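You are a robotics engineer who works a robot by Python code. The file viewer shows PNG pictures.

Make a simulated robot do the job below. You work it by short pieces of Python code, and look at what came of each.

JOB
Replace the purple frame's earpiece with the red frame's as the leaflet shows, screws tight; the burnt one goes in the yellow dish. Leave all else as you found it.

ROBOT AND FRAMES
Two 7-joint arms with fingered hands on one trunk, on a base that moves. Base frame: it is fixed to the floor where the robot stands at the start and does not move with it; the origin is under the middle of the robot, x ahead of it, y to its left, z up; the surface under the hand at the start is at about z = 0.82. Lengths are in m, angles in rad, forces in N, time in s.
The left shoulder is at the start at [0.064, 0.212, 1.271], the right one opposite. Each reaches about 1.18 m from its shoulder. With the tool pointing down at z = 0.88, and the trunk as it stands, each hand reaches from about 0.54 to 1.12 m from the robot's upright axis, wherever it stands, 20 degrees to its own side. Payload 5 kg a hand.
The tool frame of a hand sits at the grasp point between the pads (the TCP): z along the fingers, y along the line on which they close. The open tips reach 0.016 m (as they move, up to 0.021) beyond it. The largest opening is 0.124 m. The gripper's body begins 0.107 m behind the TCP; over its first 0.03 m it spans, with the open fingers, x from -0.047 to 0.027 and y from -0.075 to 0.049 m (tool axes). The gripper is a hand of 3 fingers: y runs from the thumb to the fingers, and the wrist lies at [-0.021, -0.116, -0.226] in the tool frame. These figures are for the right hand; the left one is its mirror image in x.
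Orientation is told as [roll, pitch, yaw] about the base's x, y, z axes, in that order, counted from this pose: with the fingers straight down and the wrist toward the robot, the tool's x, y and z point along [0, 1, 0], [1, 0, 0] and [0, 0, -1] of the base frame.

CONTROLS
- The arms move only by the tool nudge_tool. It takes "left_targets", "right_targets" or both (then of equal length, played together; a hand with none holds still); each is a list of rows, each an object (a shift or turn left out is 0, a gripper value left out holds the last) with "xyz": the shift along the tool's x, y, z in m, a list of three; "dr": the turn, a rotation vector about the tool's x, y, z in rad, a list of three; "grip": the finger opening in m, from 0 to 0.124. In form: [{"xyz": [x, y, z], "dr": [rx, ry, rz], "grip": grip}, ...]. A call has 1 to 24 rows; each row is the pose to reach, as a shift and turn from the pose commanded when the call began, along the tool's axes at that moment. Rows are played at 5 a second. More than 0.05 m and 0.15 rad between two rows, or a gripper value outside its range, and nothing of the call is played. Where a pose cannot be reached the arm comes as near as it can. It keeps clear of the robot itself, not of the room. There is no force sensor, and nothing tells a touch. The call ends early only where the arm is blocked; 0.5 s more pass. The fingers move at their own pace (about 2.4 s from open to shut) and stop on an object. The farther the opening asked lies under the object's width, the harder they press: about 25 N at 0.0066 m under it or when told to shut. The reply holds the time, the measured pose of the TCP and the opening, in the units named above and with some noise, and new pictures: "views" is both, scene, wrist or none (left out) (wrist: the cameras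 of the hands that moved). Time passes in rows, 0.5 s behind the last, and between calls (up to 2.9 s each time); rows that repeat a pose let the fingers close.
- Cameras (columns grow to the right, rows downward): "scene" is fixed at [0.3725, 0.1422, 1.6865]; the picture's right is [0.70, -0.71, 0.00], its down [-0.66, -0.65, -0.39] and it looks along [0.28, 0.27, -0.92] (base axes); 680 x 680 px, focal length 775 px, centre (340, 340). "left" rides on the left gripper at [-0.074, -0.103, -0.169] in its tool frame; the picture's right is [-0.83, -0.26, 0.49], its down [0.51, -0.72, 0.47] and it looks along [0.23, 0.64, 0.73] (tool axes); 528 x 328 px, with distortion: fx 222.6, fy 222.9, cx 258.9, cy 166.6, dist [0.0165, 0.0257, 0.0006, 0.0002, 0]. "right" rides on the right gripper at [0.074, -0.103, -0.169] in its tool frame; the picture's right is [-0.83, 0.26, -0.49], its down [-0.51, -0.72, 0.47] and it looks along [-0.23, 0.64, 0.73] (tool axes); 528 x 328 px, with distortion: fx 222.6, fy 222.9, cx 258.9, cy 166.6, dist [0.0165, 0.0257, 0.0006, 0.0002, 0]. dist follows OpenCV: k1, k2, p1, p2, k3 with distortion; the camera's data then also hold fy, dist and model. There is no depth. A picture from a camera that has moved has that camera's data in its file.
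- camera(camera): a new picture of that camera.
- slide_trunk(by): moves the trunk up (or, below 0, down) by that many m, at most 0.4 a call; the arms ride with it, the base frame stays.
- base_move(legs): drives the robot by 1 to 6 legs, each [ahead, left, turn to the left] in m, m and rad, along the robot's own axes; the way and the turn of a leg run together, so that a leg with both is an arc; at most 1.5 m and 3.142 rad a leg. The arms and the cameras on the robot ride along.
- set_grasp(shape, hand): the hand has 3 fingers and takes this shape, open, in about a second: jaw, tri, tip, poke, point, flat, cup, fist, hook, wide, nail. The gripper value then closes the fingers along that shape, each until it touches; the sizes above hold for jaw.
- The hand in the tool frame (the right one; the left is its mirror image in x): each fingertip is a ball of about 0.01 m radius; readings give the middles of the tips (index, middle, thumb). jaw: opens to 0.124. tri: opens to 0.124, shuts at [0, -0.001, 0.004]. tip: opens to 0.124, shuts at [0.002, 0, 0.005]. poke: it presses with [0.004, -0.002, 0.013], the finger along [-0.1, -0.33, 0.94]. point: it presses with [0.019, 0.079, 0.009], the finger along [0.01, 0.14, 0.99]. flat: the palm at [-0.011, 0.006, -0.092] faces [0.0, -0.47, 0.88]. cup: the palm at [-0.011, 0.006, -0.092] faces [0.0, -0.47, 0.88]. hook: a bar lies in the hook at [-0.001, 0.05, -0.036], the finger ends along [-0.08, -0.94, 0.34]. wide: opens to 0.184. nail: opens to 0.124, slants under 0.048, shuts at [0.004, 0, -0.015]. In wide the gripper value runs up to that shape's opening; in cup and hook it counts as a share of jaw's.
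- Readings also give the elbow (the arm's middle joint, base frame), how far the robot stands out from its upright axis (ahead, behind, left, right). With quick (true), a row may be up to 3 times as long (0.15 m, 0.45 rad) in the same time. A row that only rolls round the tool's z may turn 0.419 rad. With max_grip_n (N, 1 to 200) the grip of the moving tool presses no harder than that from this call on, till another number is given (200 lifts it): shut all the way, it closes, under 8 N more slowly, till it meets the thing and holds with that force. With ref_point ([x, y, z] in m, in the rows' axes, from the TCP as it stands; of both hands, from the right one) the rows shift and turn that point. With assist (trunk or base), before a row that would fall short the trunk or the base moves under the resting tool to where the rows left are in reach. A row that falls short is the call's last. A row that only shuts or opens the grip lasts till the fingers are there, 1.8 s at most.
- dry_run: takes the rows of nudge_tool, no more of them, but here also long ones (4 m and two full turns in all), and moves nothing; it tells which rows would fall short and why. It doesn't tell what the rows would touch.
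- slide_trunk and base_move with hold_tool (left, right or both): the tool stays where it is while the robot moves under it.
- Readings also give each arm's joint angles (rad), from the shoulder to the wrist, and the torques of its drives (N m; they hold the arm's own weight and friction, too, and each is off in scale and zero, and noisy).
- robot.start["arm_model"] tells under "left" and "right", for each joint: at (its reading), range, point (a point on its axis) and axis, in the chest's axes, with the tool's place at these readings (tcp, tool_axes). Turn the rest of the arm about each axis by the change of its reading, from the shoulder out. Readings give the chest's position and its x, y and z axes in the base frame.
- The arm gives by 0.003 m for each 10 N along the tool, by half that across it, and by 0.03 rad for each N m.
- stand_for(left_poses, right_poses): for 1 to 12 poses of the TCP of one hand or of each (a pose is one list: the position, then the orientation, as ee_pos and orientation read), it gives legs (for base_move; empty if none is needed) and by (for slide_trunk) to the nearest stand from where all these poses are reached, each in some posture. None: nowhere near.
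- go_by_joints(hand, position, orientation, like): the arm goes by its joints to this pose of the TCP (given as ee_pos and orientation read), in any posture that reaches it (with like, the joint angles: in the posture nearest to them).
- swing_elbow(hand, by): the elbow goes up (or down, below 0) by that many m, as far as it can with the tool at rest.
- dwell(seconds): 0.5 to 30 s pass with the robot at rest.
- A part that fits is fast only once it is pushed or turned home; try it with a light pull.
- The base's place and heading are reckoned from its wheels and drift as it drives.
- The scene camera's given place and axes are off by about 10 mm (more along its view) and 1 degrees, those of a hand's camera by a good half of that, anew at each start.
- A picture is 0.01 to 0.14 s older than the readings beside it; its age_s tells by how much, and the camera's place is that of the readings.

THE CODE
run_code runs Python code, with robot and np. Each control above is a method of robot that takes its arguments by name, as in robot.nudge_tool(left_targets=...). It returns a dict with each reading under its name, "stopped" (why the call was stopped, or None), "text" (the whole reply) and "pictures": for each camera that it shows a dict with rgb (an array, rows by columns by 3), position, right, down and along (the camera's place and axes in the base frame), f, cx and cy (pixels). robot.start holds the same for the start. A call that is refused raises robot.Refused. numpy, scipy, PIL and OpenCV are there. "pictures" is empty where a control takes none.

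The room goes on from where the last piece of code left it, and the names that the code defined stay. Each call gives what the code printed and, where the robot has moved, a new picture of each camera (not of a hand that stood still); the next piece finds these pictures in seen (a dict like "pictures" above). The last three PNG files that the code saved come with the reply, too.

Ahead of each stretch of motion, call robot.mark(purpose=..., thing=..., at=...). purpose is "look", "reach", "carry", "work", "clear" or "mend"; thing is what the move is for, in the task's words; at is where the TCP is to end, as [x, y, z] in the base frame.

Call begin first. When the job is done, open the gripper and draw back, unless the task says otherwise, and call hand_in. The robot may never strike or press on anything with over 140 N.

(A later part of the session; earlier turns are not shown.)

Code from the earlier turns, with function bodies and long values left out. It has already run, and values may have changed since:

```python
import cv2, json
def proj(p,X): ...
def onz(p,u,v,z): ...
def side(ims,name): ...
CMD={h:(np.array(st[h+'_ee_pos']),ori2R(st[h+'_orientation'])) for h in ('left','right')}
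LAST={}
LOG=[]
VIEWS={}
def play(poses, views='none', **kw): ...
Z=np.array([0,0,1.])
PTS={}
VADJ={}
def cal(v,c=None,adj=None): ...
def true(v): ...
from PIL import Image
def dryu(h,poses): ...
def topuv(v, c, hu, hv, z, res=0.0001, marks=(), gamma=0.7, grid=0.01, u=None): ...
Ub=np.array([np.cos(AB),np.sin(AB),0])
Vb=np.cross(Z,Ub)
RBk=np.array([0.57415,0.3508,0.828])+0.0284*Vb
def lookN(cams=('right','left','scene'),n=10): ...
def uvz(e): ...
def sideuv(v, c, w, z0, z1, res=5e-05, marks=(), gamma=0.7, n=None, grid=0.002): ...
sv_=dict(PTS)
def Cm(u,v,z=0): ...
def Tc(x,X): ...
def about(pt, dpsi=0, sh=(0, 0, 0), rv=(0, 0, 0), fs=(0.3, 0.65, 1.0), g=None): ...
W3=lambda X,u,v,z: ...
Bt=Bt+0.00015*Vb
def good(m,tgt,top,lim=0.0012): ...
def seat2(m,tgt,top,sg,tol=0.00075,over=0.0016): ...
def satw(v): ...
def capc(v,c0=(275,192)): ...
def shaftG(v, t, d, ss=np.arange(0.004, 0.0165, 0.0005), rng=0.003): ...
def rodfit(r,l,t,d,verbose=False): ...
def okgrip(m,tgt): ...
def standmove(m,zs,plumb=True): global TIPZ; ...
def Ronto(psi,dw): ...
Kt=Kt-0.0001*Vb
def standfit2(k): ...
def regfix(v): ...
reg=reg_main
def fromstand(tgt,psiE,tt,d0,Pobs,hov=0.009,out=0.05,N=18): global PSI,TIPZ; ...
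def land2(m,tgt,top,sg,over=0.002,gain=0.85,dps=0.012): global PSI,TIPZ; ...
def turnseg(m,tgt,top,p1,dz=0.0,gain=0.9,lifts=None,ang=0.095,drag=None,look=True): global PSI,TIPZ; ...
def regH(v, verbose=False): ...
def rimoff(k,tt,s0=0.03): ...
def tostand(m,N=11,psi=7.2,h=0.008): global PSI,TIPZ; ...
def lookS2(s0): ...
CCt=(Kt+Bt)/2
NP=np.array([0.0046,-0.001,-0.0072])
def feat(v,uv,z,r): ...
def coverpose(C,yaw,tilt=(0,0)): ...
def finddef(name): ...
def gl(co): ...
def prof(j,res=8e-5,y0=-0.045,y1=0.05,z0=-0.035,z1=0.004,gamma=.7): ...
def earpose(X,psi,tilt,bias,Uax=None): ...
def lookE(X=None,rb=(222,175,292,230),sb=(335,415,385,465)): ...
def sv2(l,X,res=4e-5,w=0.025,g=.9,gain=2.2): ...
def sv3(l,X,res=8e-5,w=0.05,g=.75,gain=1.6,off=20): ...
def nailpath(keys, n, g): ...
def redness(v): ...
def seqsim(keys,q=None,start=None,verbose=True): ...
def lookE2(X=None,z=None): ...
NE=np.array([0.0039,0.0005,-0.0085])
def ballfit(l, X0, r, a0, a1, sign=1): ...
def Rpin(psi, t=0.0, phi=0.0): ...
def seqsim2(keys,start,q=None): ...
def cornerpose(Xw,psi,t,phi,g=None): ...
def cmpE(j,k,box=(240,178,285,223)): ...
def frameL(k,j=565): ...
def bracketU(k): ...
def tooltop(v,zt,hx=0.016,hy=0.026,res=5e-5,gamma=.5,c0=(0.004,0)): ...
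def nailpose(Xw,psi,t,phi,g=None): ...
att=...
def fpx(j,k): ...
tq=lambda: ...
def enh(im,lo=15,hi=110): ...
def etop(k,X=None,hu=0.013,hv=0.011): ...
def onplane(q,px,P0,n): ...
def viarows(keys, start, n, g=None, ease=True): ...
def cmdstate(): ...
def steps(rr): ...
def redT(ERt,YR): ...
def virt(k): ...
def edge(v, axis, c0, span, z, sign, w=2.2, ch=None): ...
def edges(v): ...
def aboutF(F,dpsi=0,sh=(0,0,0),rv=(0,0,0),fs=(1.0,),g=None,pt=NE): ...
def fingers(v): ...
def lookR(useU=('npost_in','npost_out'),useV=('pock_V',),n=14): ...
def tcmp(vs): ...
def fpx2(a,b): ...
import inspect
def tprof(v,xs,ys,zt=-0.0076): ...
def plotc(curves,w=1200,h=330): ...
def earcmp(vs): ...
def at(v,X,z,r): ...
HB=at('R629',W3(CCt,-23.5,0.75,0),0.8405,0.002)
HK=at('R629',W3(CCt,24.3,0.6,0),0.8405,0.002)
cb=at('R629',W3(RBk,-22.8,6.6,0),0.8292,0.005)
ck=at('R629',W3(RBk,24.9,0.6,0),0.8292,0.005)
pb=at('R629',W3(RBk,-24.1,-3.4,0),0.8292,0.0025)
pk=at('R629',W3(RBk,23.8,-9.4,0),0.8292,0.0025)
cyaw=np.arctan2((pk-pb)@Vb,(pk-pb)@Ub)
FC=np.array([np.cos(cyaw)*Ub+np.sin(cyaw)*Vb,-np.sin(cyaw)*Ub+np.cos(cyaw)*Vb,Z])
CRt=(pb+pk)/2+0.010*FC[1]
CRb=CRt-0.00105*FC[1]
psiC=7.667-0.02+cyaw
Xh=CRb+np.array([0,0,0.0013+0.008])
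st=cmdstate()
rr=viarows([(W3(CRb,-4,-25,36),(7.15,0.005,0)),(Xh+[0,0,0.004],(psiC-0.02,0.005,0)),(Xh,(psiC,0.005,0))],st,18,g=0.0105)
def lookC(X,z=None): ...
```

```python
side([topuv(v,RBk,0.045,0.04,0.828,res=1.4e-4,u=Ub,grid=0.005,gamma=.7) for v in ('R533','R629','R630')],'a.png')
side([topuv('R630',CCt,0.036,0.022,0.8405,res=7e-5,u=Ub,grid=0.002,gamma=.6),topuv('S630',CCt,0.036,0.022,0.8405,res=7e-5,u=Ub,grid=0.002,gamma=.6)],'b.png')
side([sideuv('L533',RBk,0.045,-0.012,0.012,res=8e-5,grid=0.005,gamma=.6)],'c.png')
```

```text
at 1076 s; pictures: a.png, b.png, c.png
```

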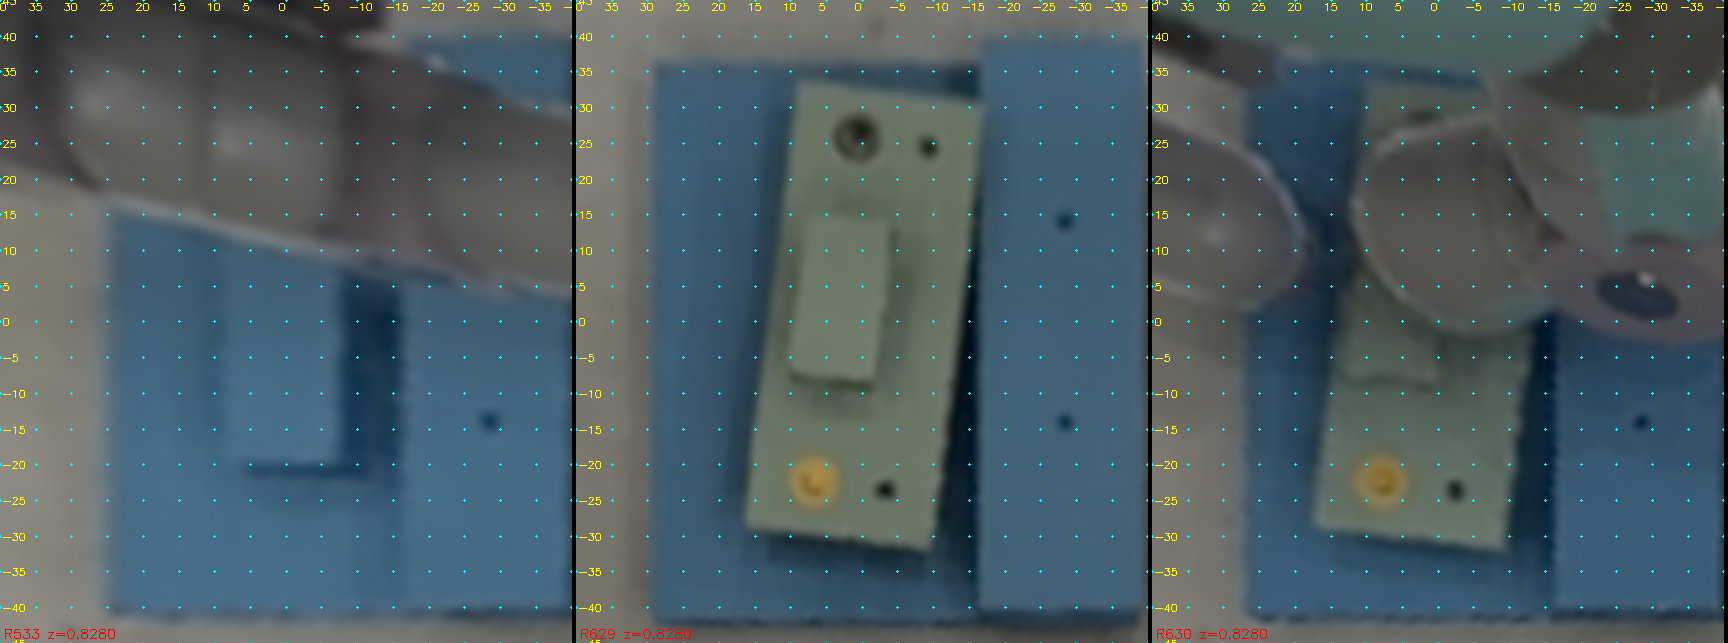

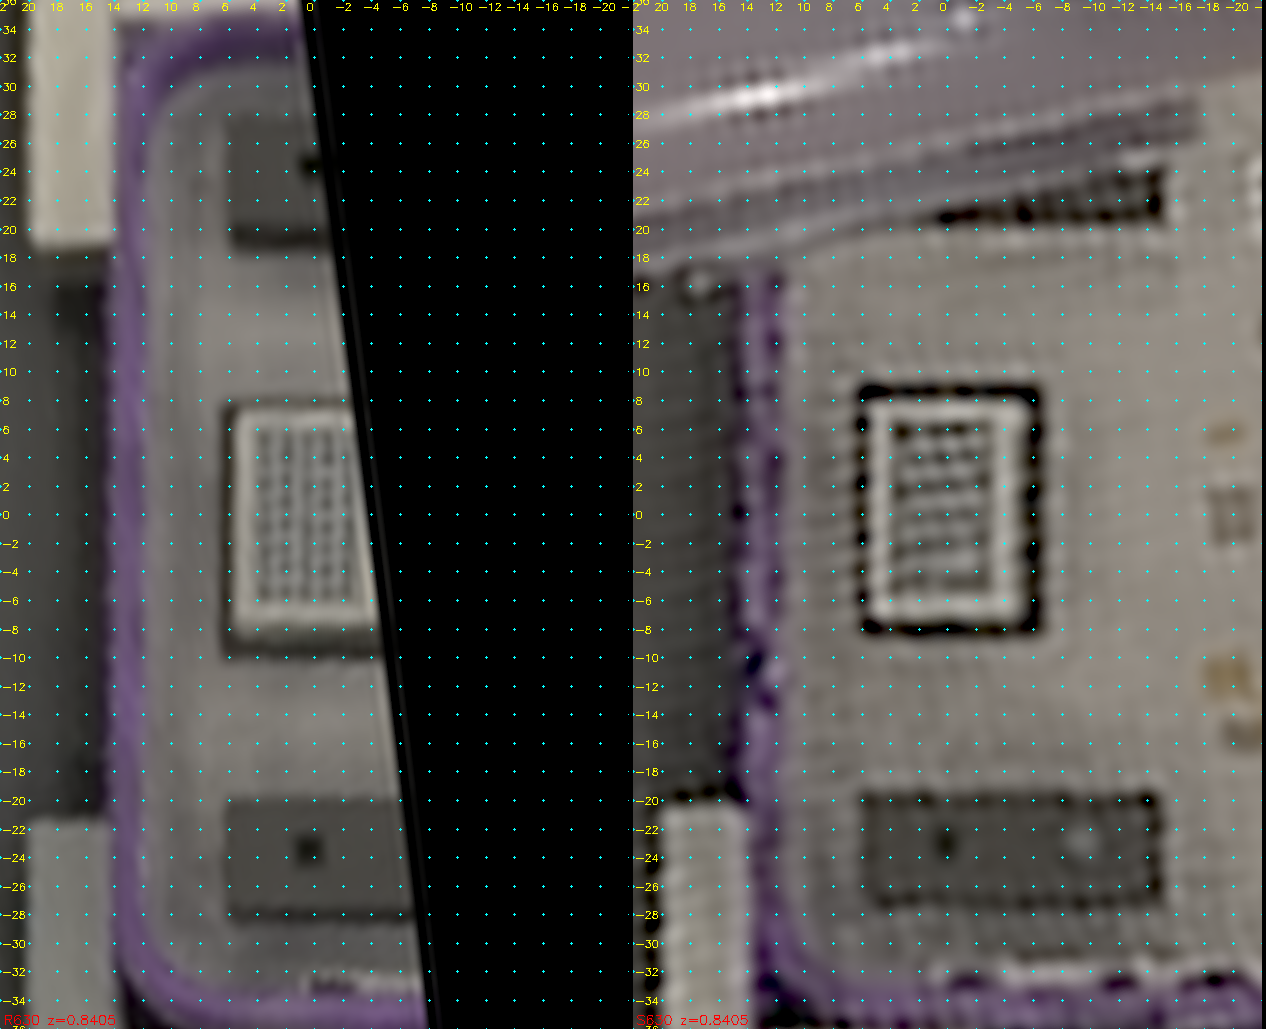

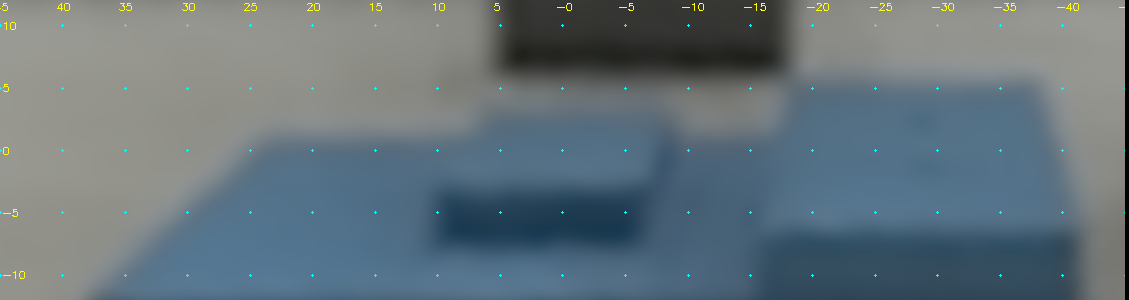

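```python
print([ (round(l.get('time',0),0) if 'time' in l else i,l['right_finger_gap']) for i,l in enumerate(LOG) if 'right_finger_gap' in l and 0.003<l['right_finger_gap']<0.0075][:40])
r=play({'right':about(NE,sh=(-0.2,0.2,-5.2),fs=(0.3,0.6,0.85,1.0),g=0.0074)})
k,P,R=lookC(CRb); side([tooltop('R%d'%k_,-0.0072,hx=0.036,hy=0.026,res=8e-5) for k_ in (529,k)],'a.png')
```

```text
[(11, 0.004), (41, 0.0039), (42, 0.0039), (43, 0.0039), (84, 0.0041), (85, 0.0041), (86, 0.0034), (87, 0.0035), (88, 0.0042), (89, 0.0042), (90, 0.0042), (91, 0.0042), (92, 0.0041), (93, 0.0041), (94, 0.0033), (96, 0.0032), (97, 0.0032), (98, 0.004), (102, 0.0031), (103, 0.0031), (104, 0.0031), (141, 0.0041), (174, 0.0069), (175, 0.0055), (176, 0.0055), (177, 0.0062), (240, 0.0071), (243, 0.0072), (244, 0.0072), (245, 0.0072), (247, 0.0074), (248, 0.0071), (254, 0.0033), (266, 0.0066), (267, 0.0071), (268, 0.0071), (269, 0.0071), (270, 0.0071), (271, 0.0069), (272, 0.0061)]
R631 ['sp4', 'sp6'] n 2 rms 0.08 [-0.7  1.1 -1.7 -0.1  0.   0.1]
631 true-cmd [ 0.3 -1.1 -1.5] rot [-1.  1. -4.]
[[0.0055, 0.0125, -0.0148], [-0.0127, -0.0047, -0.0572], [0.0022, -0.0154, -0.0169]] 0.0078 NE-X [-0.99 -0.25  5.35] {'yaw': 1.423, 't': 0.004, 'phi': -0.001} elbow [ 0.492 -0.133  1.24 ]
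at 1077 s; pictures: scene, right, b.png, c.png, a.png
```

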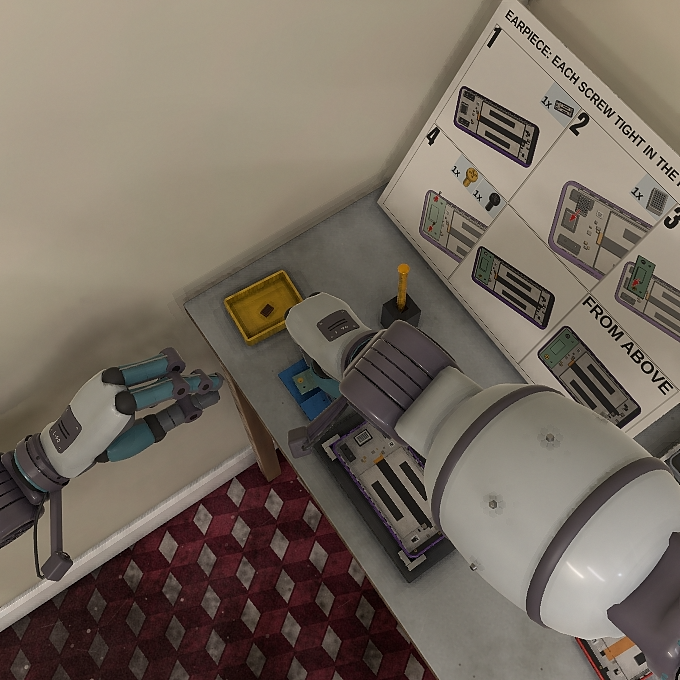

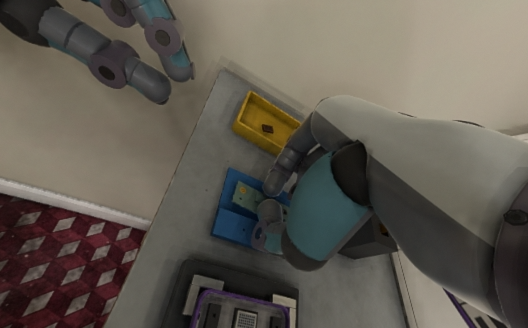

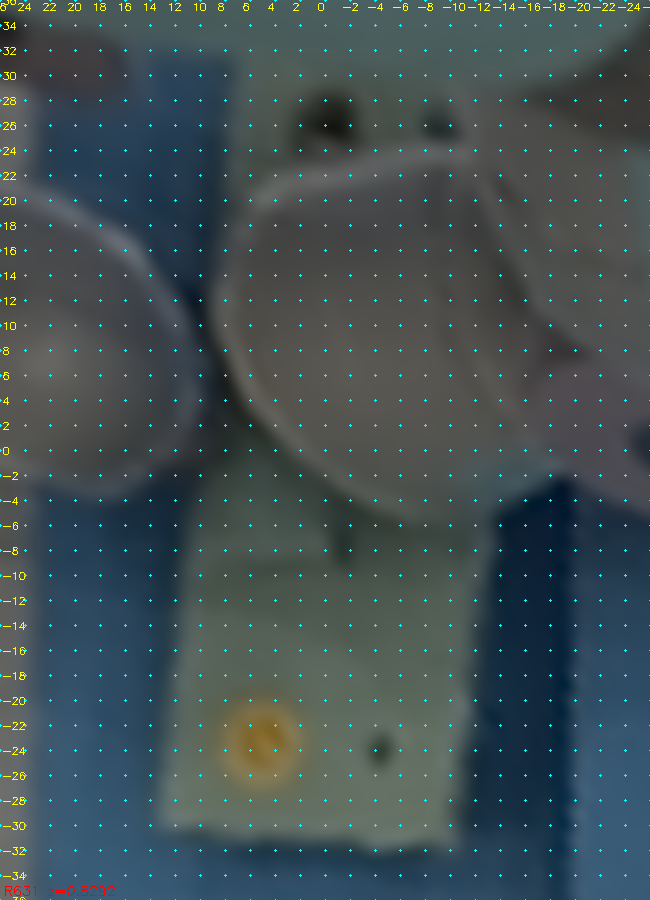

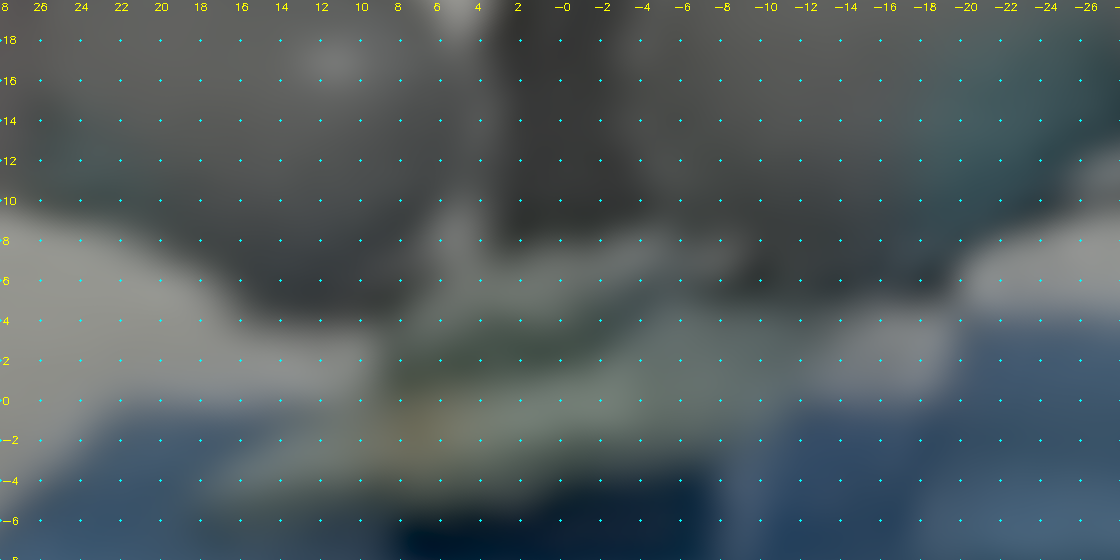

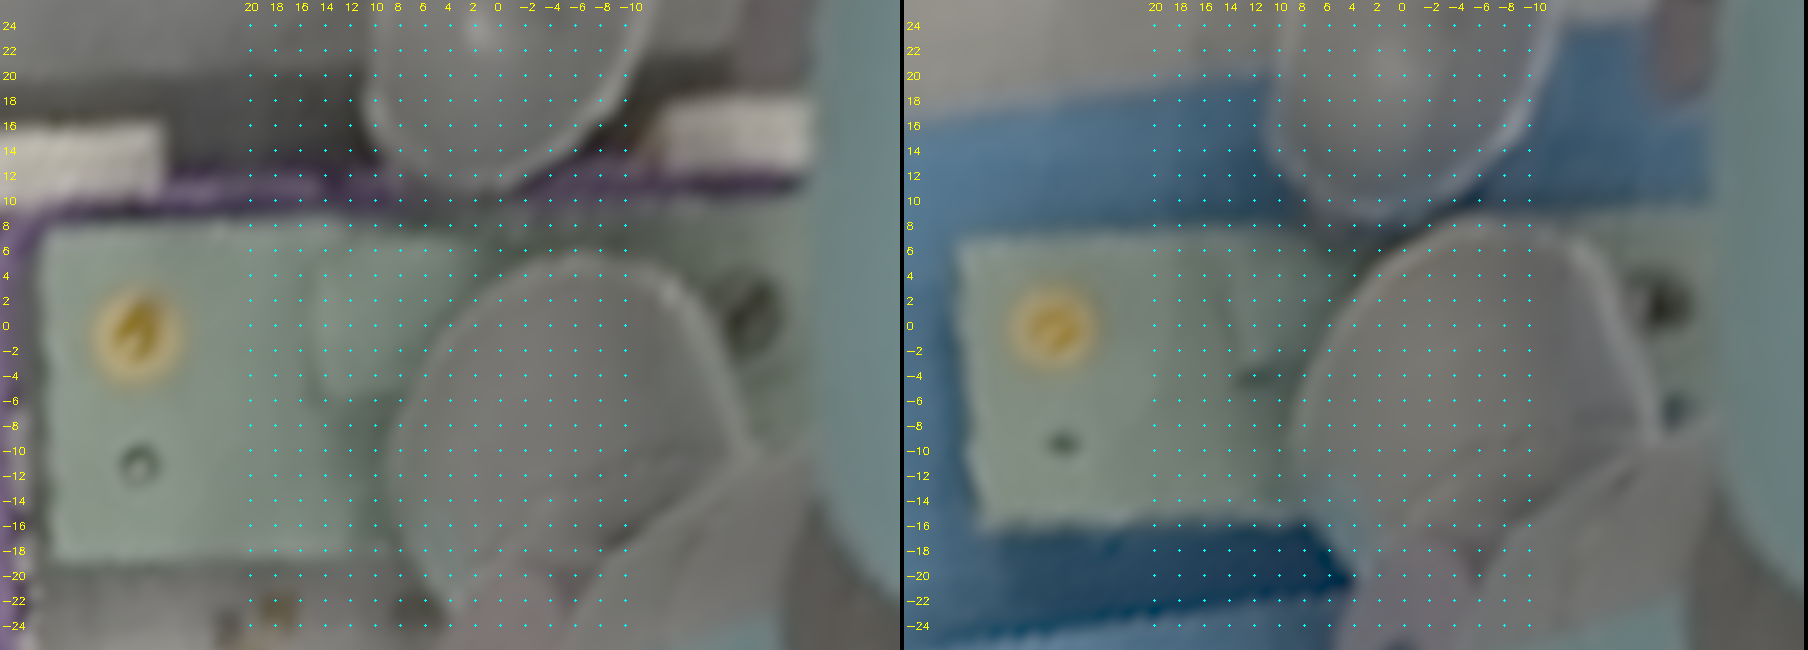

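```python
robot.mark(purpose='mend',thing='green cover',at=[float(x) for x in CMD['right'][0]+[0,0.002,0.003]])
rr=about(NE,sh=(0,0,1.8),fs=(1.0,),g=0.0074)+about(NE,sh=(0,0,3.2),fs=(1.0,),g=0.0074)+about(NE,sh=(0.3,1.9,3.4),fs=(1.0,),g=0.0074)
r=play({'right':rr})
k,P,R=lookC(CRb); side([tooltop('R%d'%k_,-0.0072,hx=0.036,hy=0.026,res=8e-5) for k_ in (630,k)],'a.png')
```

```text
R632 ['hole1', 'sp4', 'sp6'] n 3 rms 0.03 [-1.1  1.7 -4.2 -0.2 -0.1  0.1]
632 true-cmd [-0.1  0.6 -4.6] rot [-1.  1. -4.]
[[0.0058, 0.0137, -0.0143], [-0.0127, -0.0047, -0.0572], [0.0029, -0.0154, -0.0161]] 0.0077 NE-X [-1.47  3.25  5.63] {'yaw': 1.423, 't': 0.004, 'phi': -0.001} elbow [ 0.49  -0.132  1.23 ]
at 1078 s; pictures: scene, right, b.png, c.png, a.png
```

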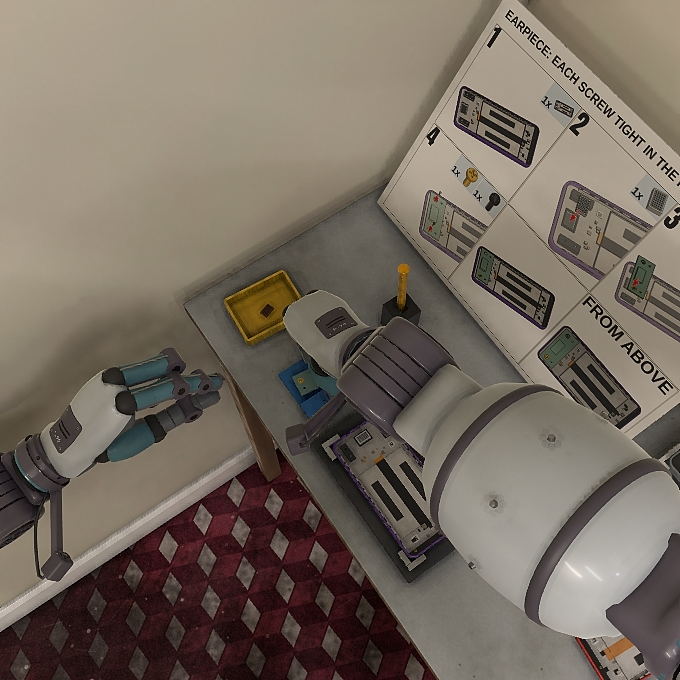

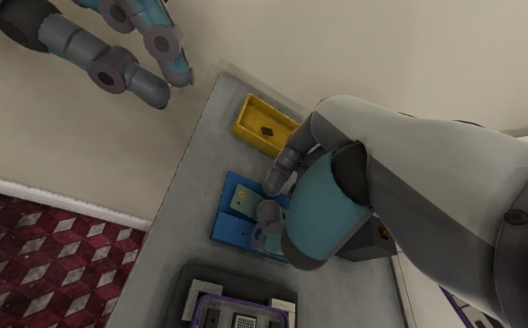

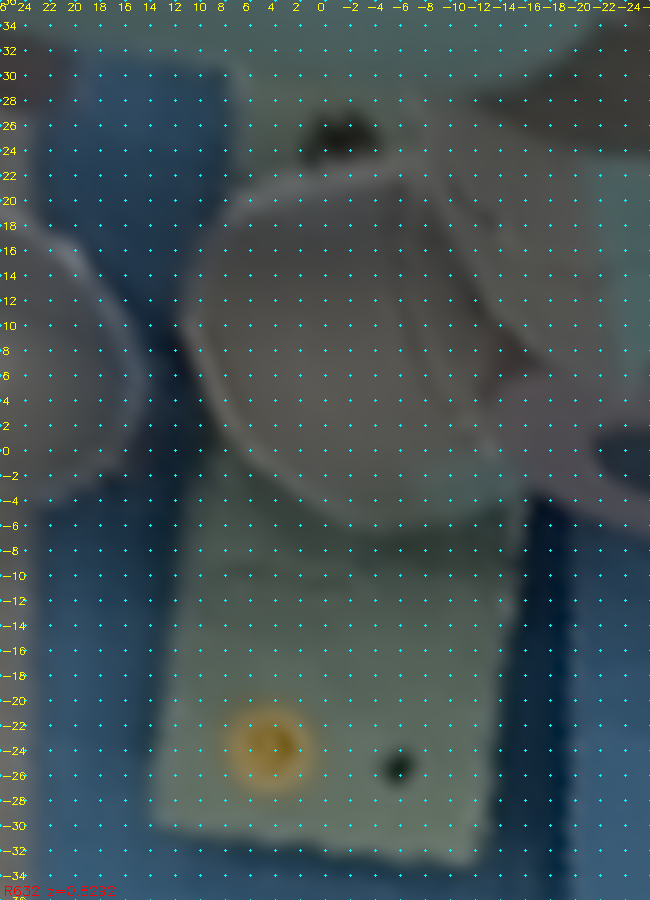

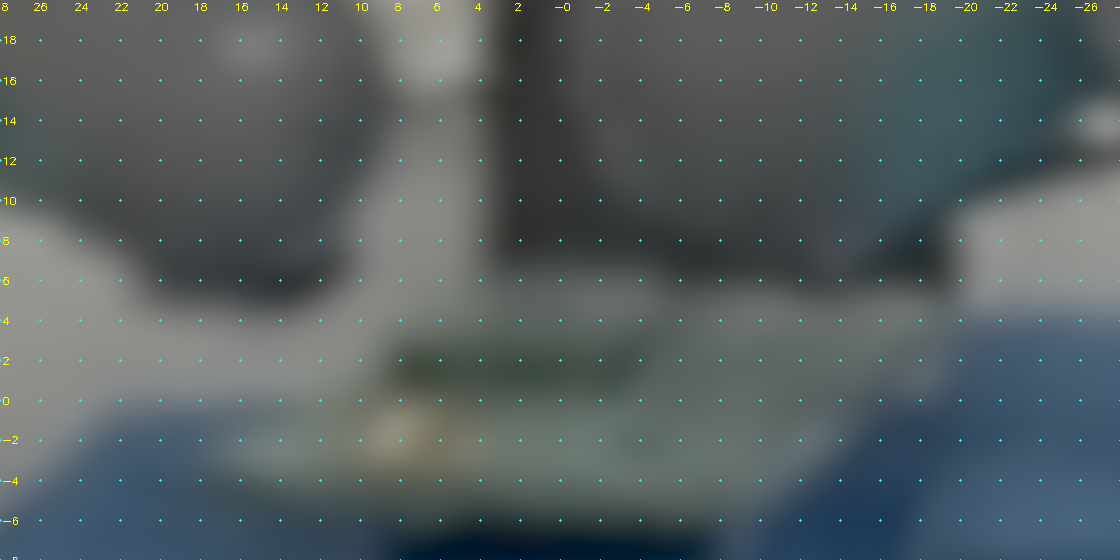

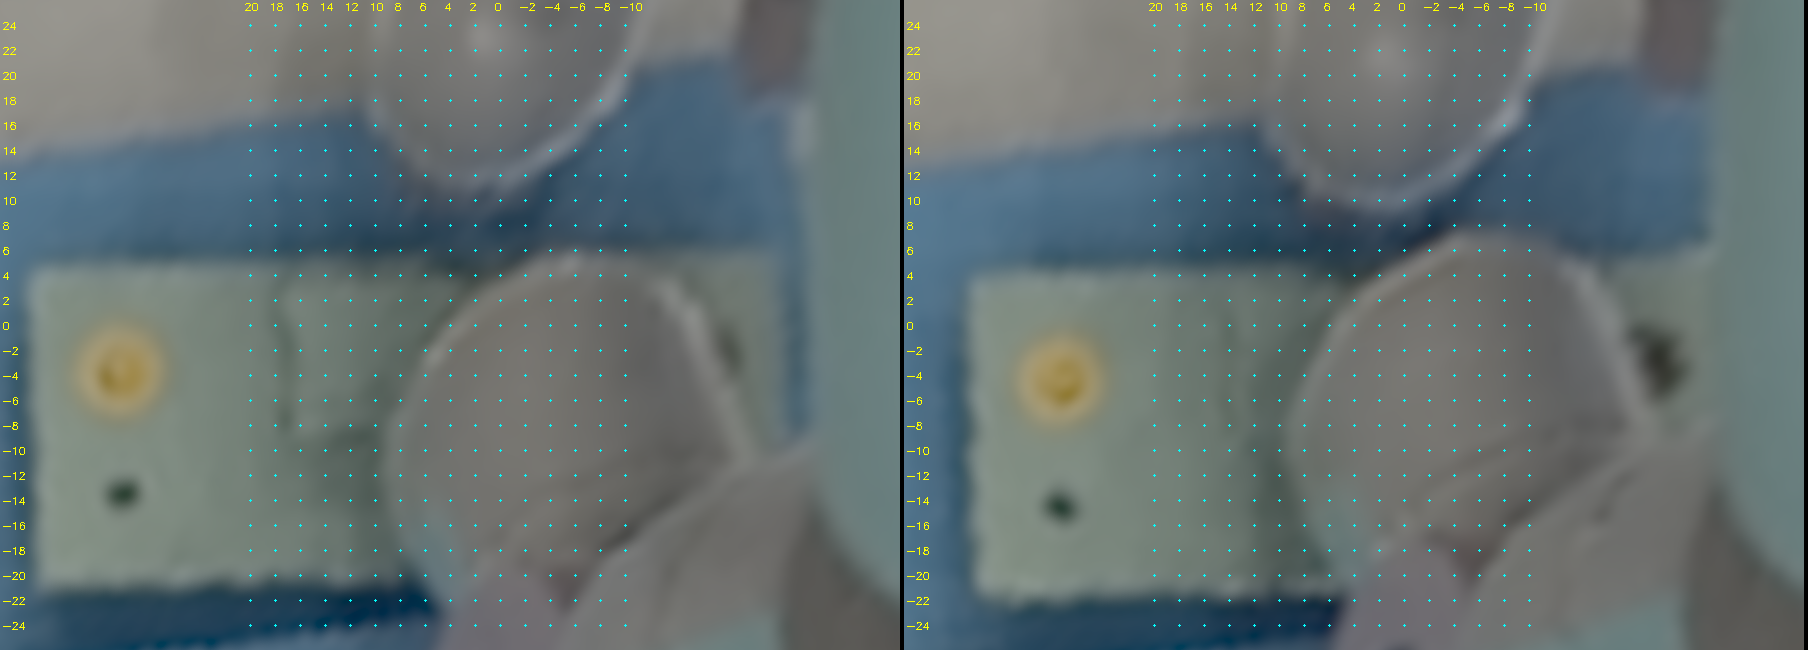

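```python
ims=[]
for k_ in (528,529,530,532,533,534,536,537,630,632):
    P_,R_=true('R%d'%k_); X_=P_+R_@NP; VADJ['L%d'%k_]=VADJ['L538'].copy()
    im=sideuv('L%d'%k_,X_,0.028,-0.008,0.010,res=7e-5,grid=0.002,gamma=.6); cv2.putText(im,str(k_),(300,30),0,.7,(255,0,0),2); ims.append(im)
side([np.vstack(ims[:5]),np.vstack(ims[5:])],'a.png')
```

```text
Traceback (most recent call last):
  File "code700", line 4, in <module>
    im=sideuv('L%d'%k_,X_,0.028,-0.008,0.010,res=7e-5,grid=0.002,gamma=.6); cv2.putText(im,str(k_),(300,30),0,.7,(255,0,0),2); ims.append(im)
  File "code401", line 4, in sideuv
    n=-Vb if n is None else n; q=cal(v); xs=np.arange(-w,w,res); zs=np.arange(z1,z0,-res); uv=proj(q,c+xs[None,:,None]*n+zs[:,None,None]*Z).astype(np.float32)
                                 ~~~^^^
  File "code9", line 8, in cal
    p=VIEWS[v] if isinstance(v,str) else v
      ~~~~~^^^
KeyError: 'L534'
at 1078 s; pictures: none, as the robot has not moved
```

```python
ims=[]
for k_ in (528,529,530,531,532,533,535,536,537,538,630,632):
    if 'L%d'%k_ not in VIEWS: continue
    P_,R_=true('R%d'%k_); X_=P_+R_@NP; VADJ['L%d'%k_]=VADJ['L538'].copy()
    im=sideuv('L%d'%k_,X_,0.028,-0.008,0.010,res=7e-5,grid=0.002,gamma=.6); cv2.putText(im,str(k_),(300,30),0,.7,(255,0,0),2); ims.append(im)
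n_=(len(ims)+1)//2; side([np.vstack(ims[:n_]),np.vstack(ims[n_:])],'a.png')
```

```text
at 1078 s; pictures: a.png
```

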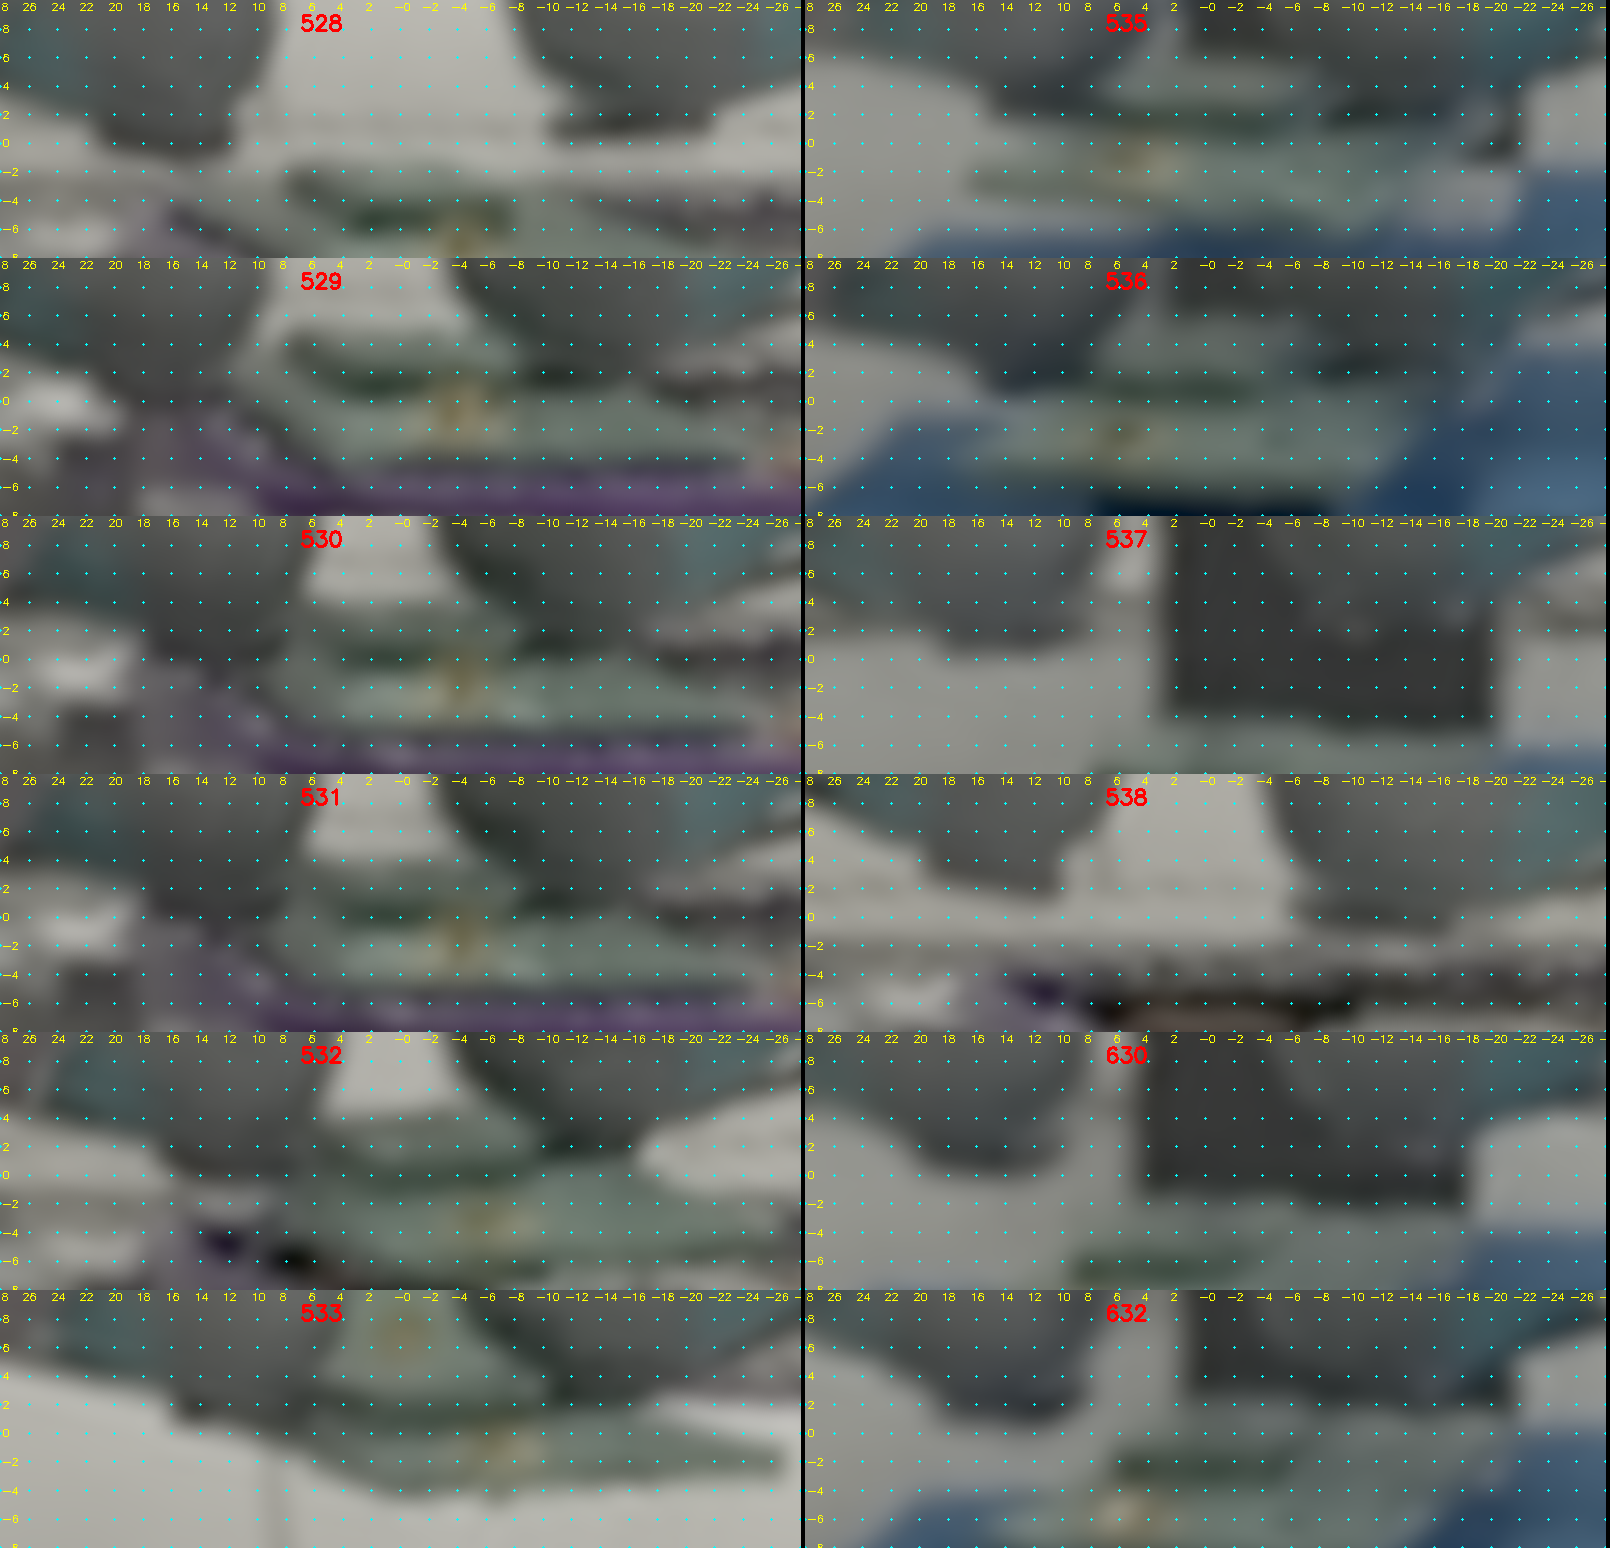

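```python
robot.mark(purpose='reach',thing='green cover',at=[float(x) for x in CMD['right'][0]+[0,-0.001,-0.008]])
r=play({'right':about(NE,sh=(1.3,-1.0,-2.6),rv=(0.025,0,0),fs=(0.5,1.0),g=0.0074)})
k,P,R=lookC(CRb); side([tooltop('R%d'%k_,-0.0072,hx=0.036,hy=0.026,res=8e-5) for k_ in (529,k)],'a.png')
```

```text
R633 ['sp4', 'sp6'] n 2 rms 0.07 [-0.9  0.8 -2.2 -0.1  0.   0.1]
633 true-cmd [ 1.2 -0.5 -2.3] rot [3. 5. 1.]
[[0.0058, 0.0137, -0.0143], [-0.0127, -0.0047, -0.0572], [0.0026, -0.0146, -0.017]] 0.0078 NE-X [1.35 1.4  5.31] {'yaw': 1.428, 't': 0.031, 'phi': -0.01} elbow [ 0.49  -0.142  1.226]
at 1079 s; pictures: scene, b.png, c.png, a.png
```

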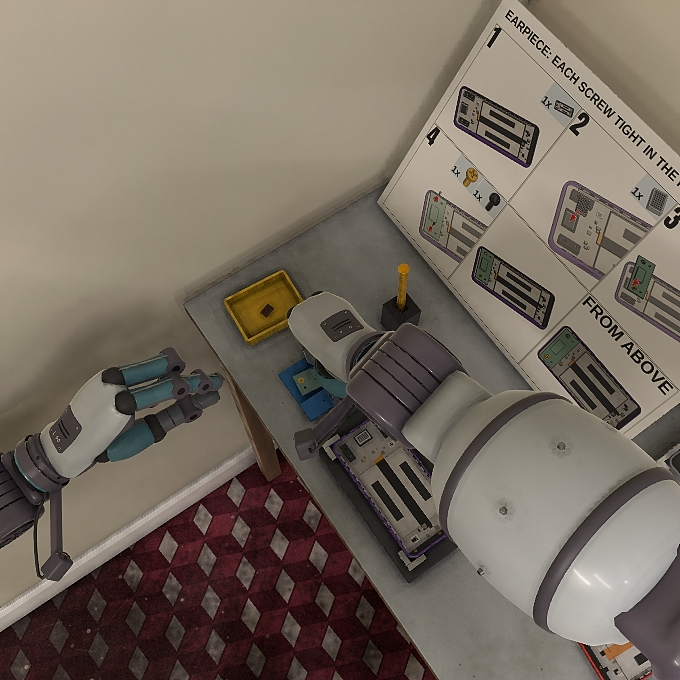

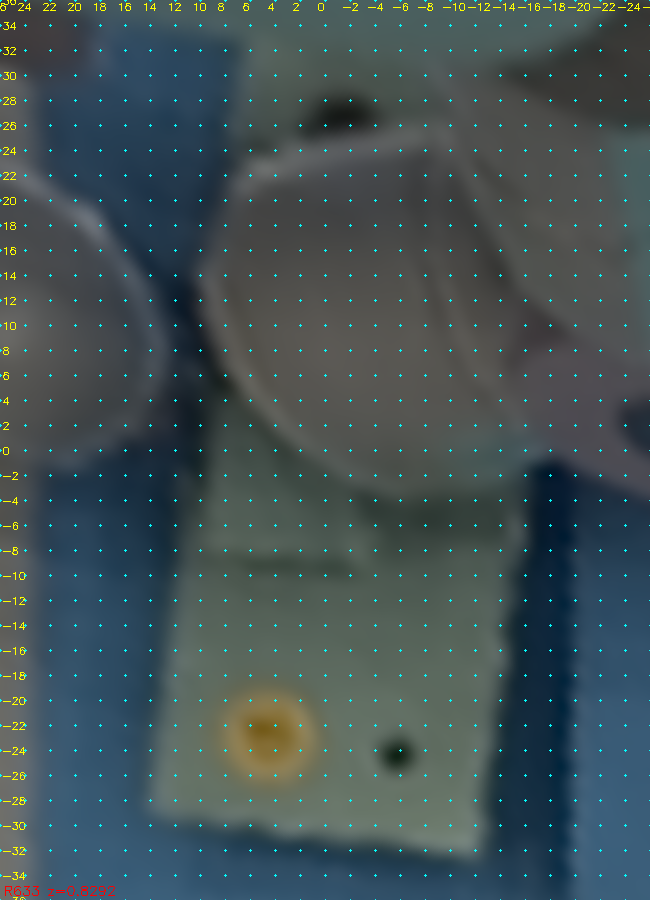

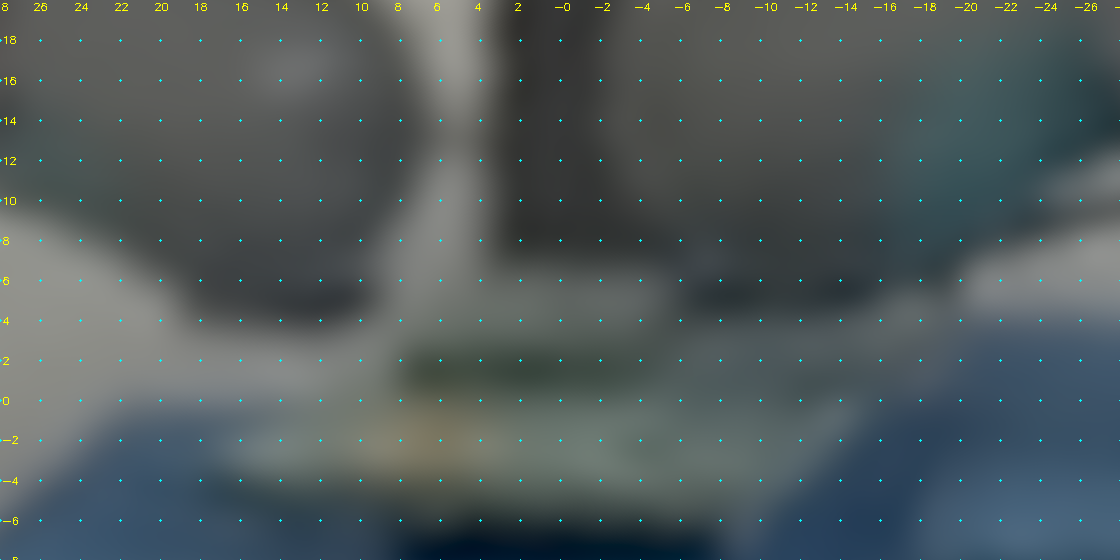

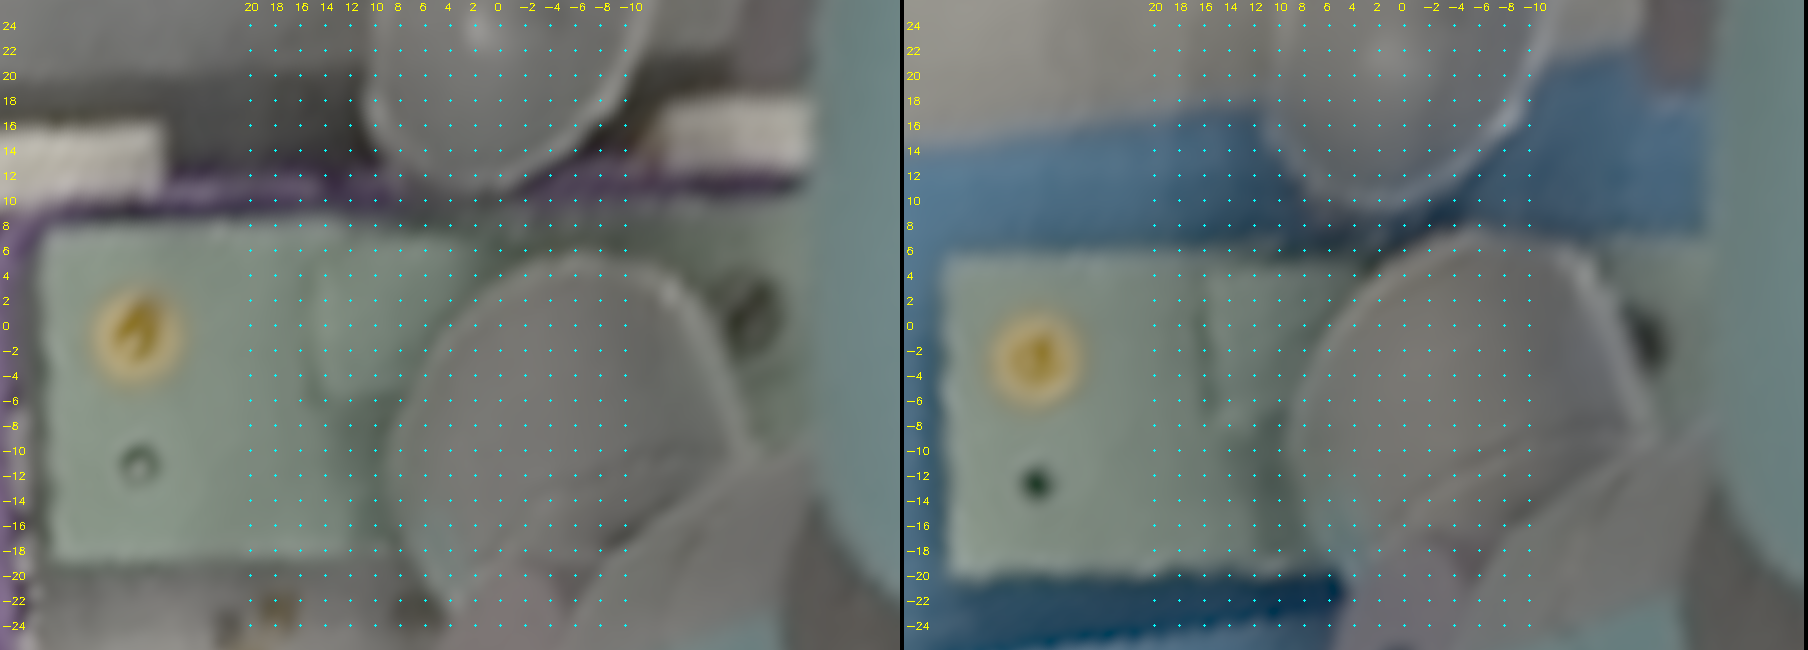

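```python
r=play({'right':about(NE,sh=(-0.4,-0.3,-3.6),fs=(0.4,0.75,1.0),g=0.0074)})
k,P,R=lookC(CRb); print(tq()); side([tooltop('R%d'%k_,-0.0072,hx=0.036,hy=0.026,res=8e-5) for k_ in (529,k)],'a.png')
```

```text
R634 ['hole1', 'sp4', 'sp6'] n 3 rms 0.06 [-0.1  1.  -3.4 -0.2 -0.1  0.3]
634 true-cmd [ 1.4 -0.7 -0.9] rot [5. 4. 2.]
[[0.0058, 0.0137, -0.0143], [-0.0127, -0.0047, -0.0572], [0.0023, -0.0135, -0.0169]] 0.0081 NE-X [1.17 0.91 3.17] {'yaw': 1.429, 't': 0.033, 'phi': -0.009} elbow [ 0.492 -0.145  1.225]
[41.12, 0.25, 16.44, -1.33, -0.14, -0.63, 0.32]
at 1080 s; pictures: scene, b.png, c.png, a.png
```

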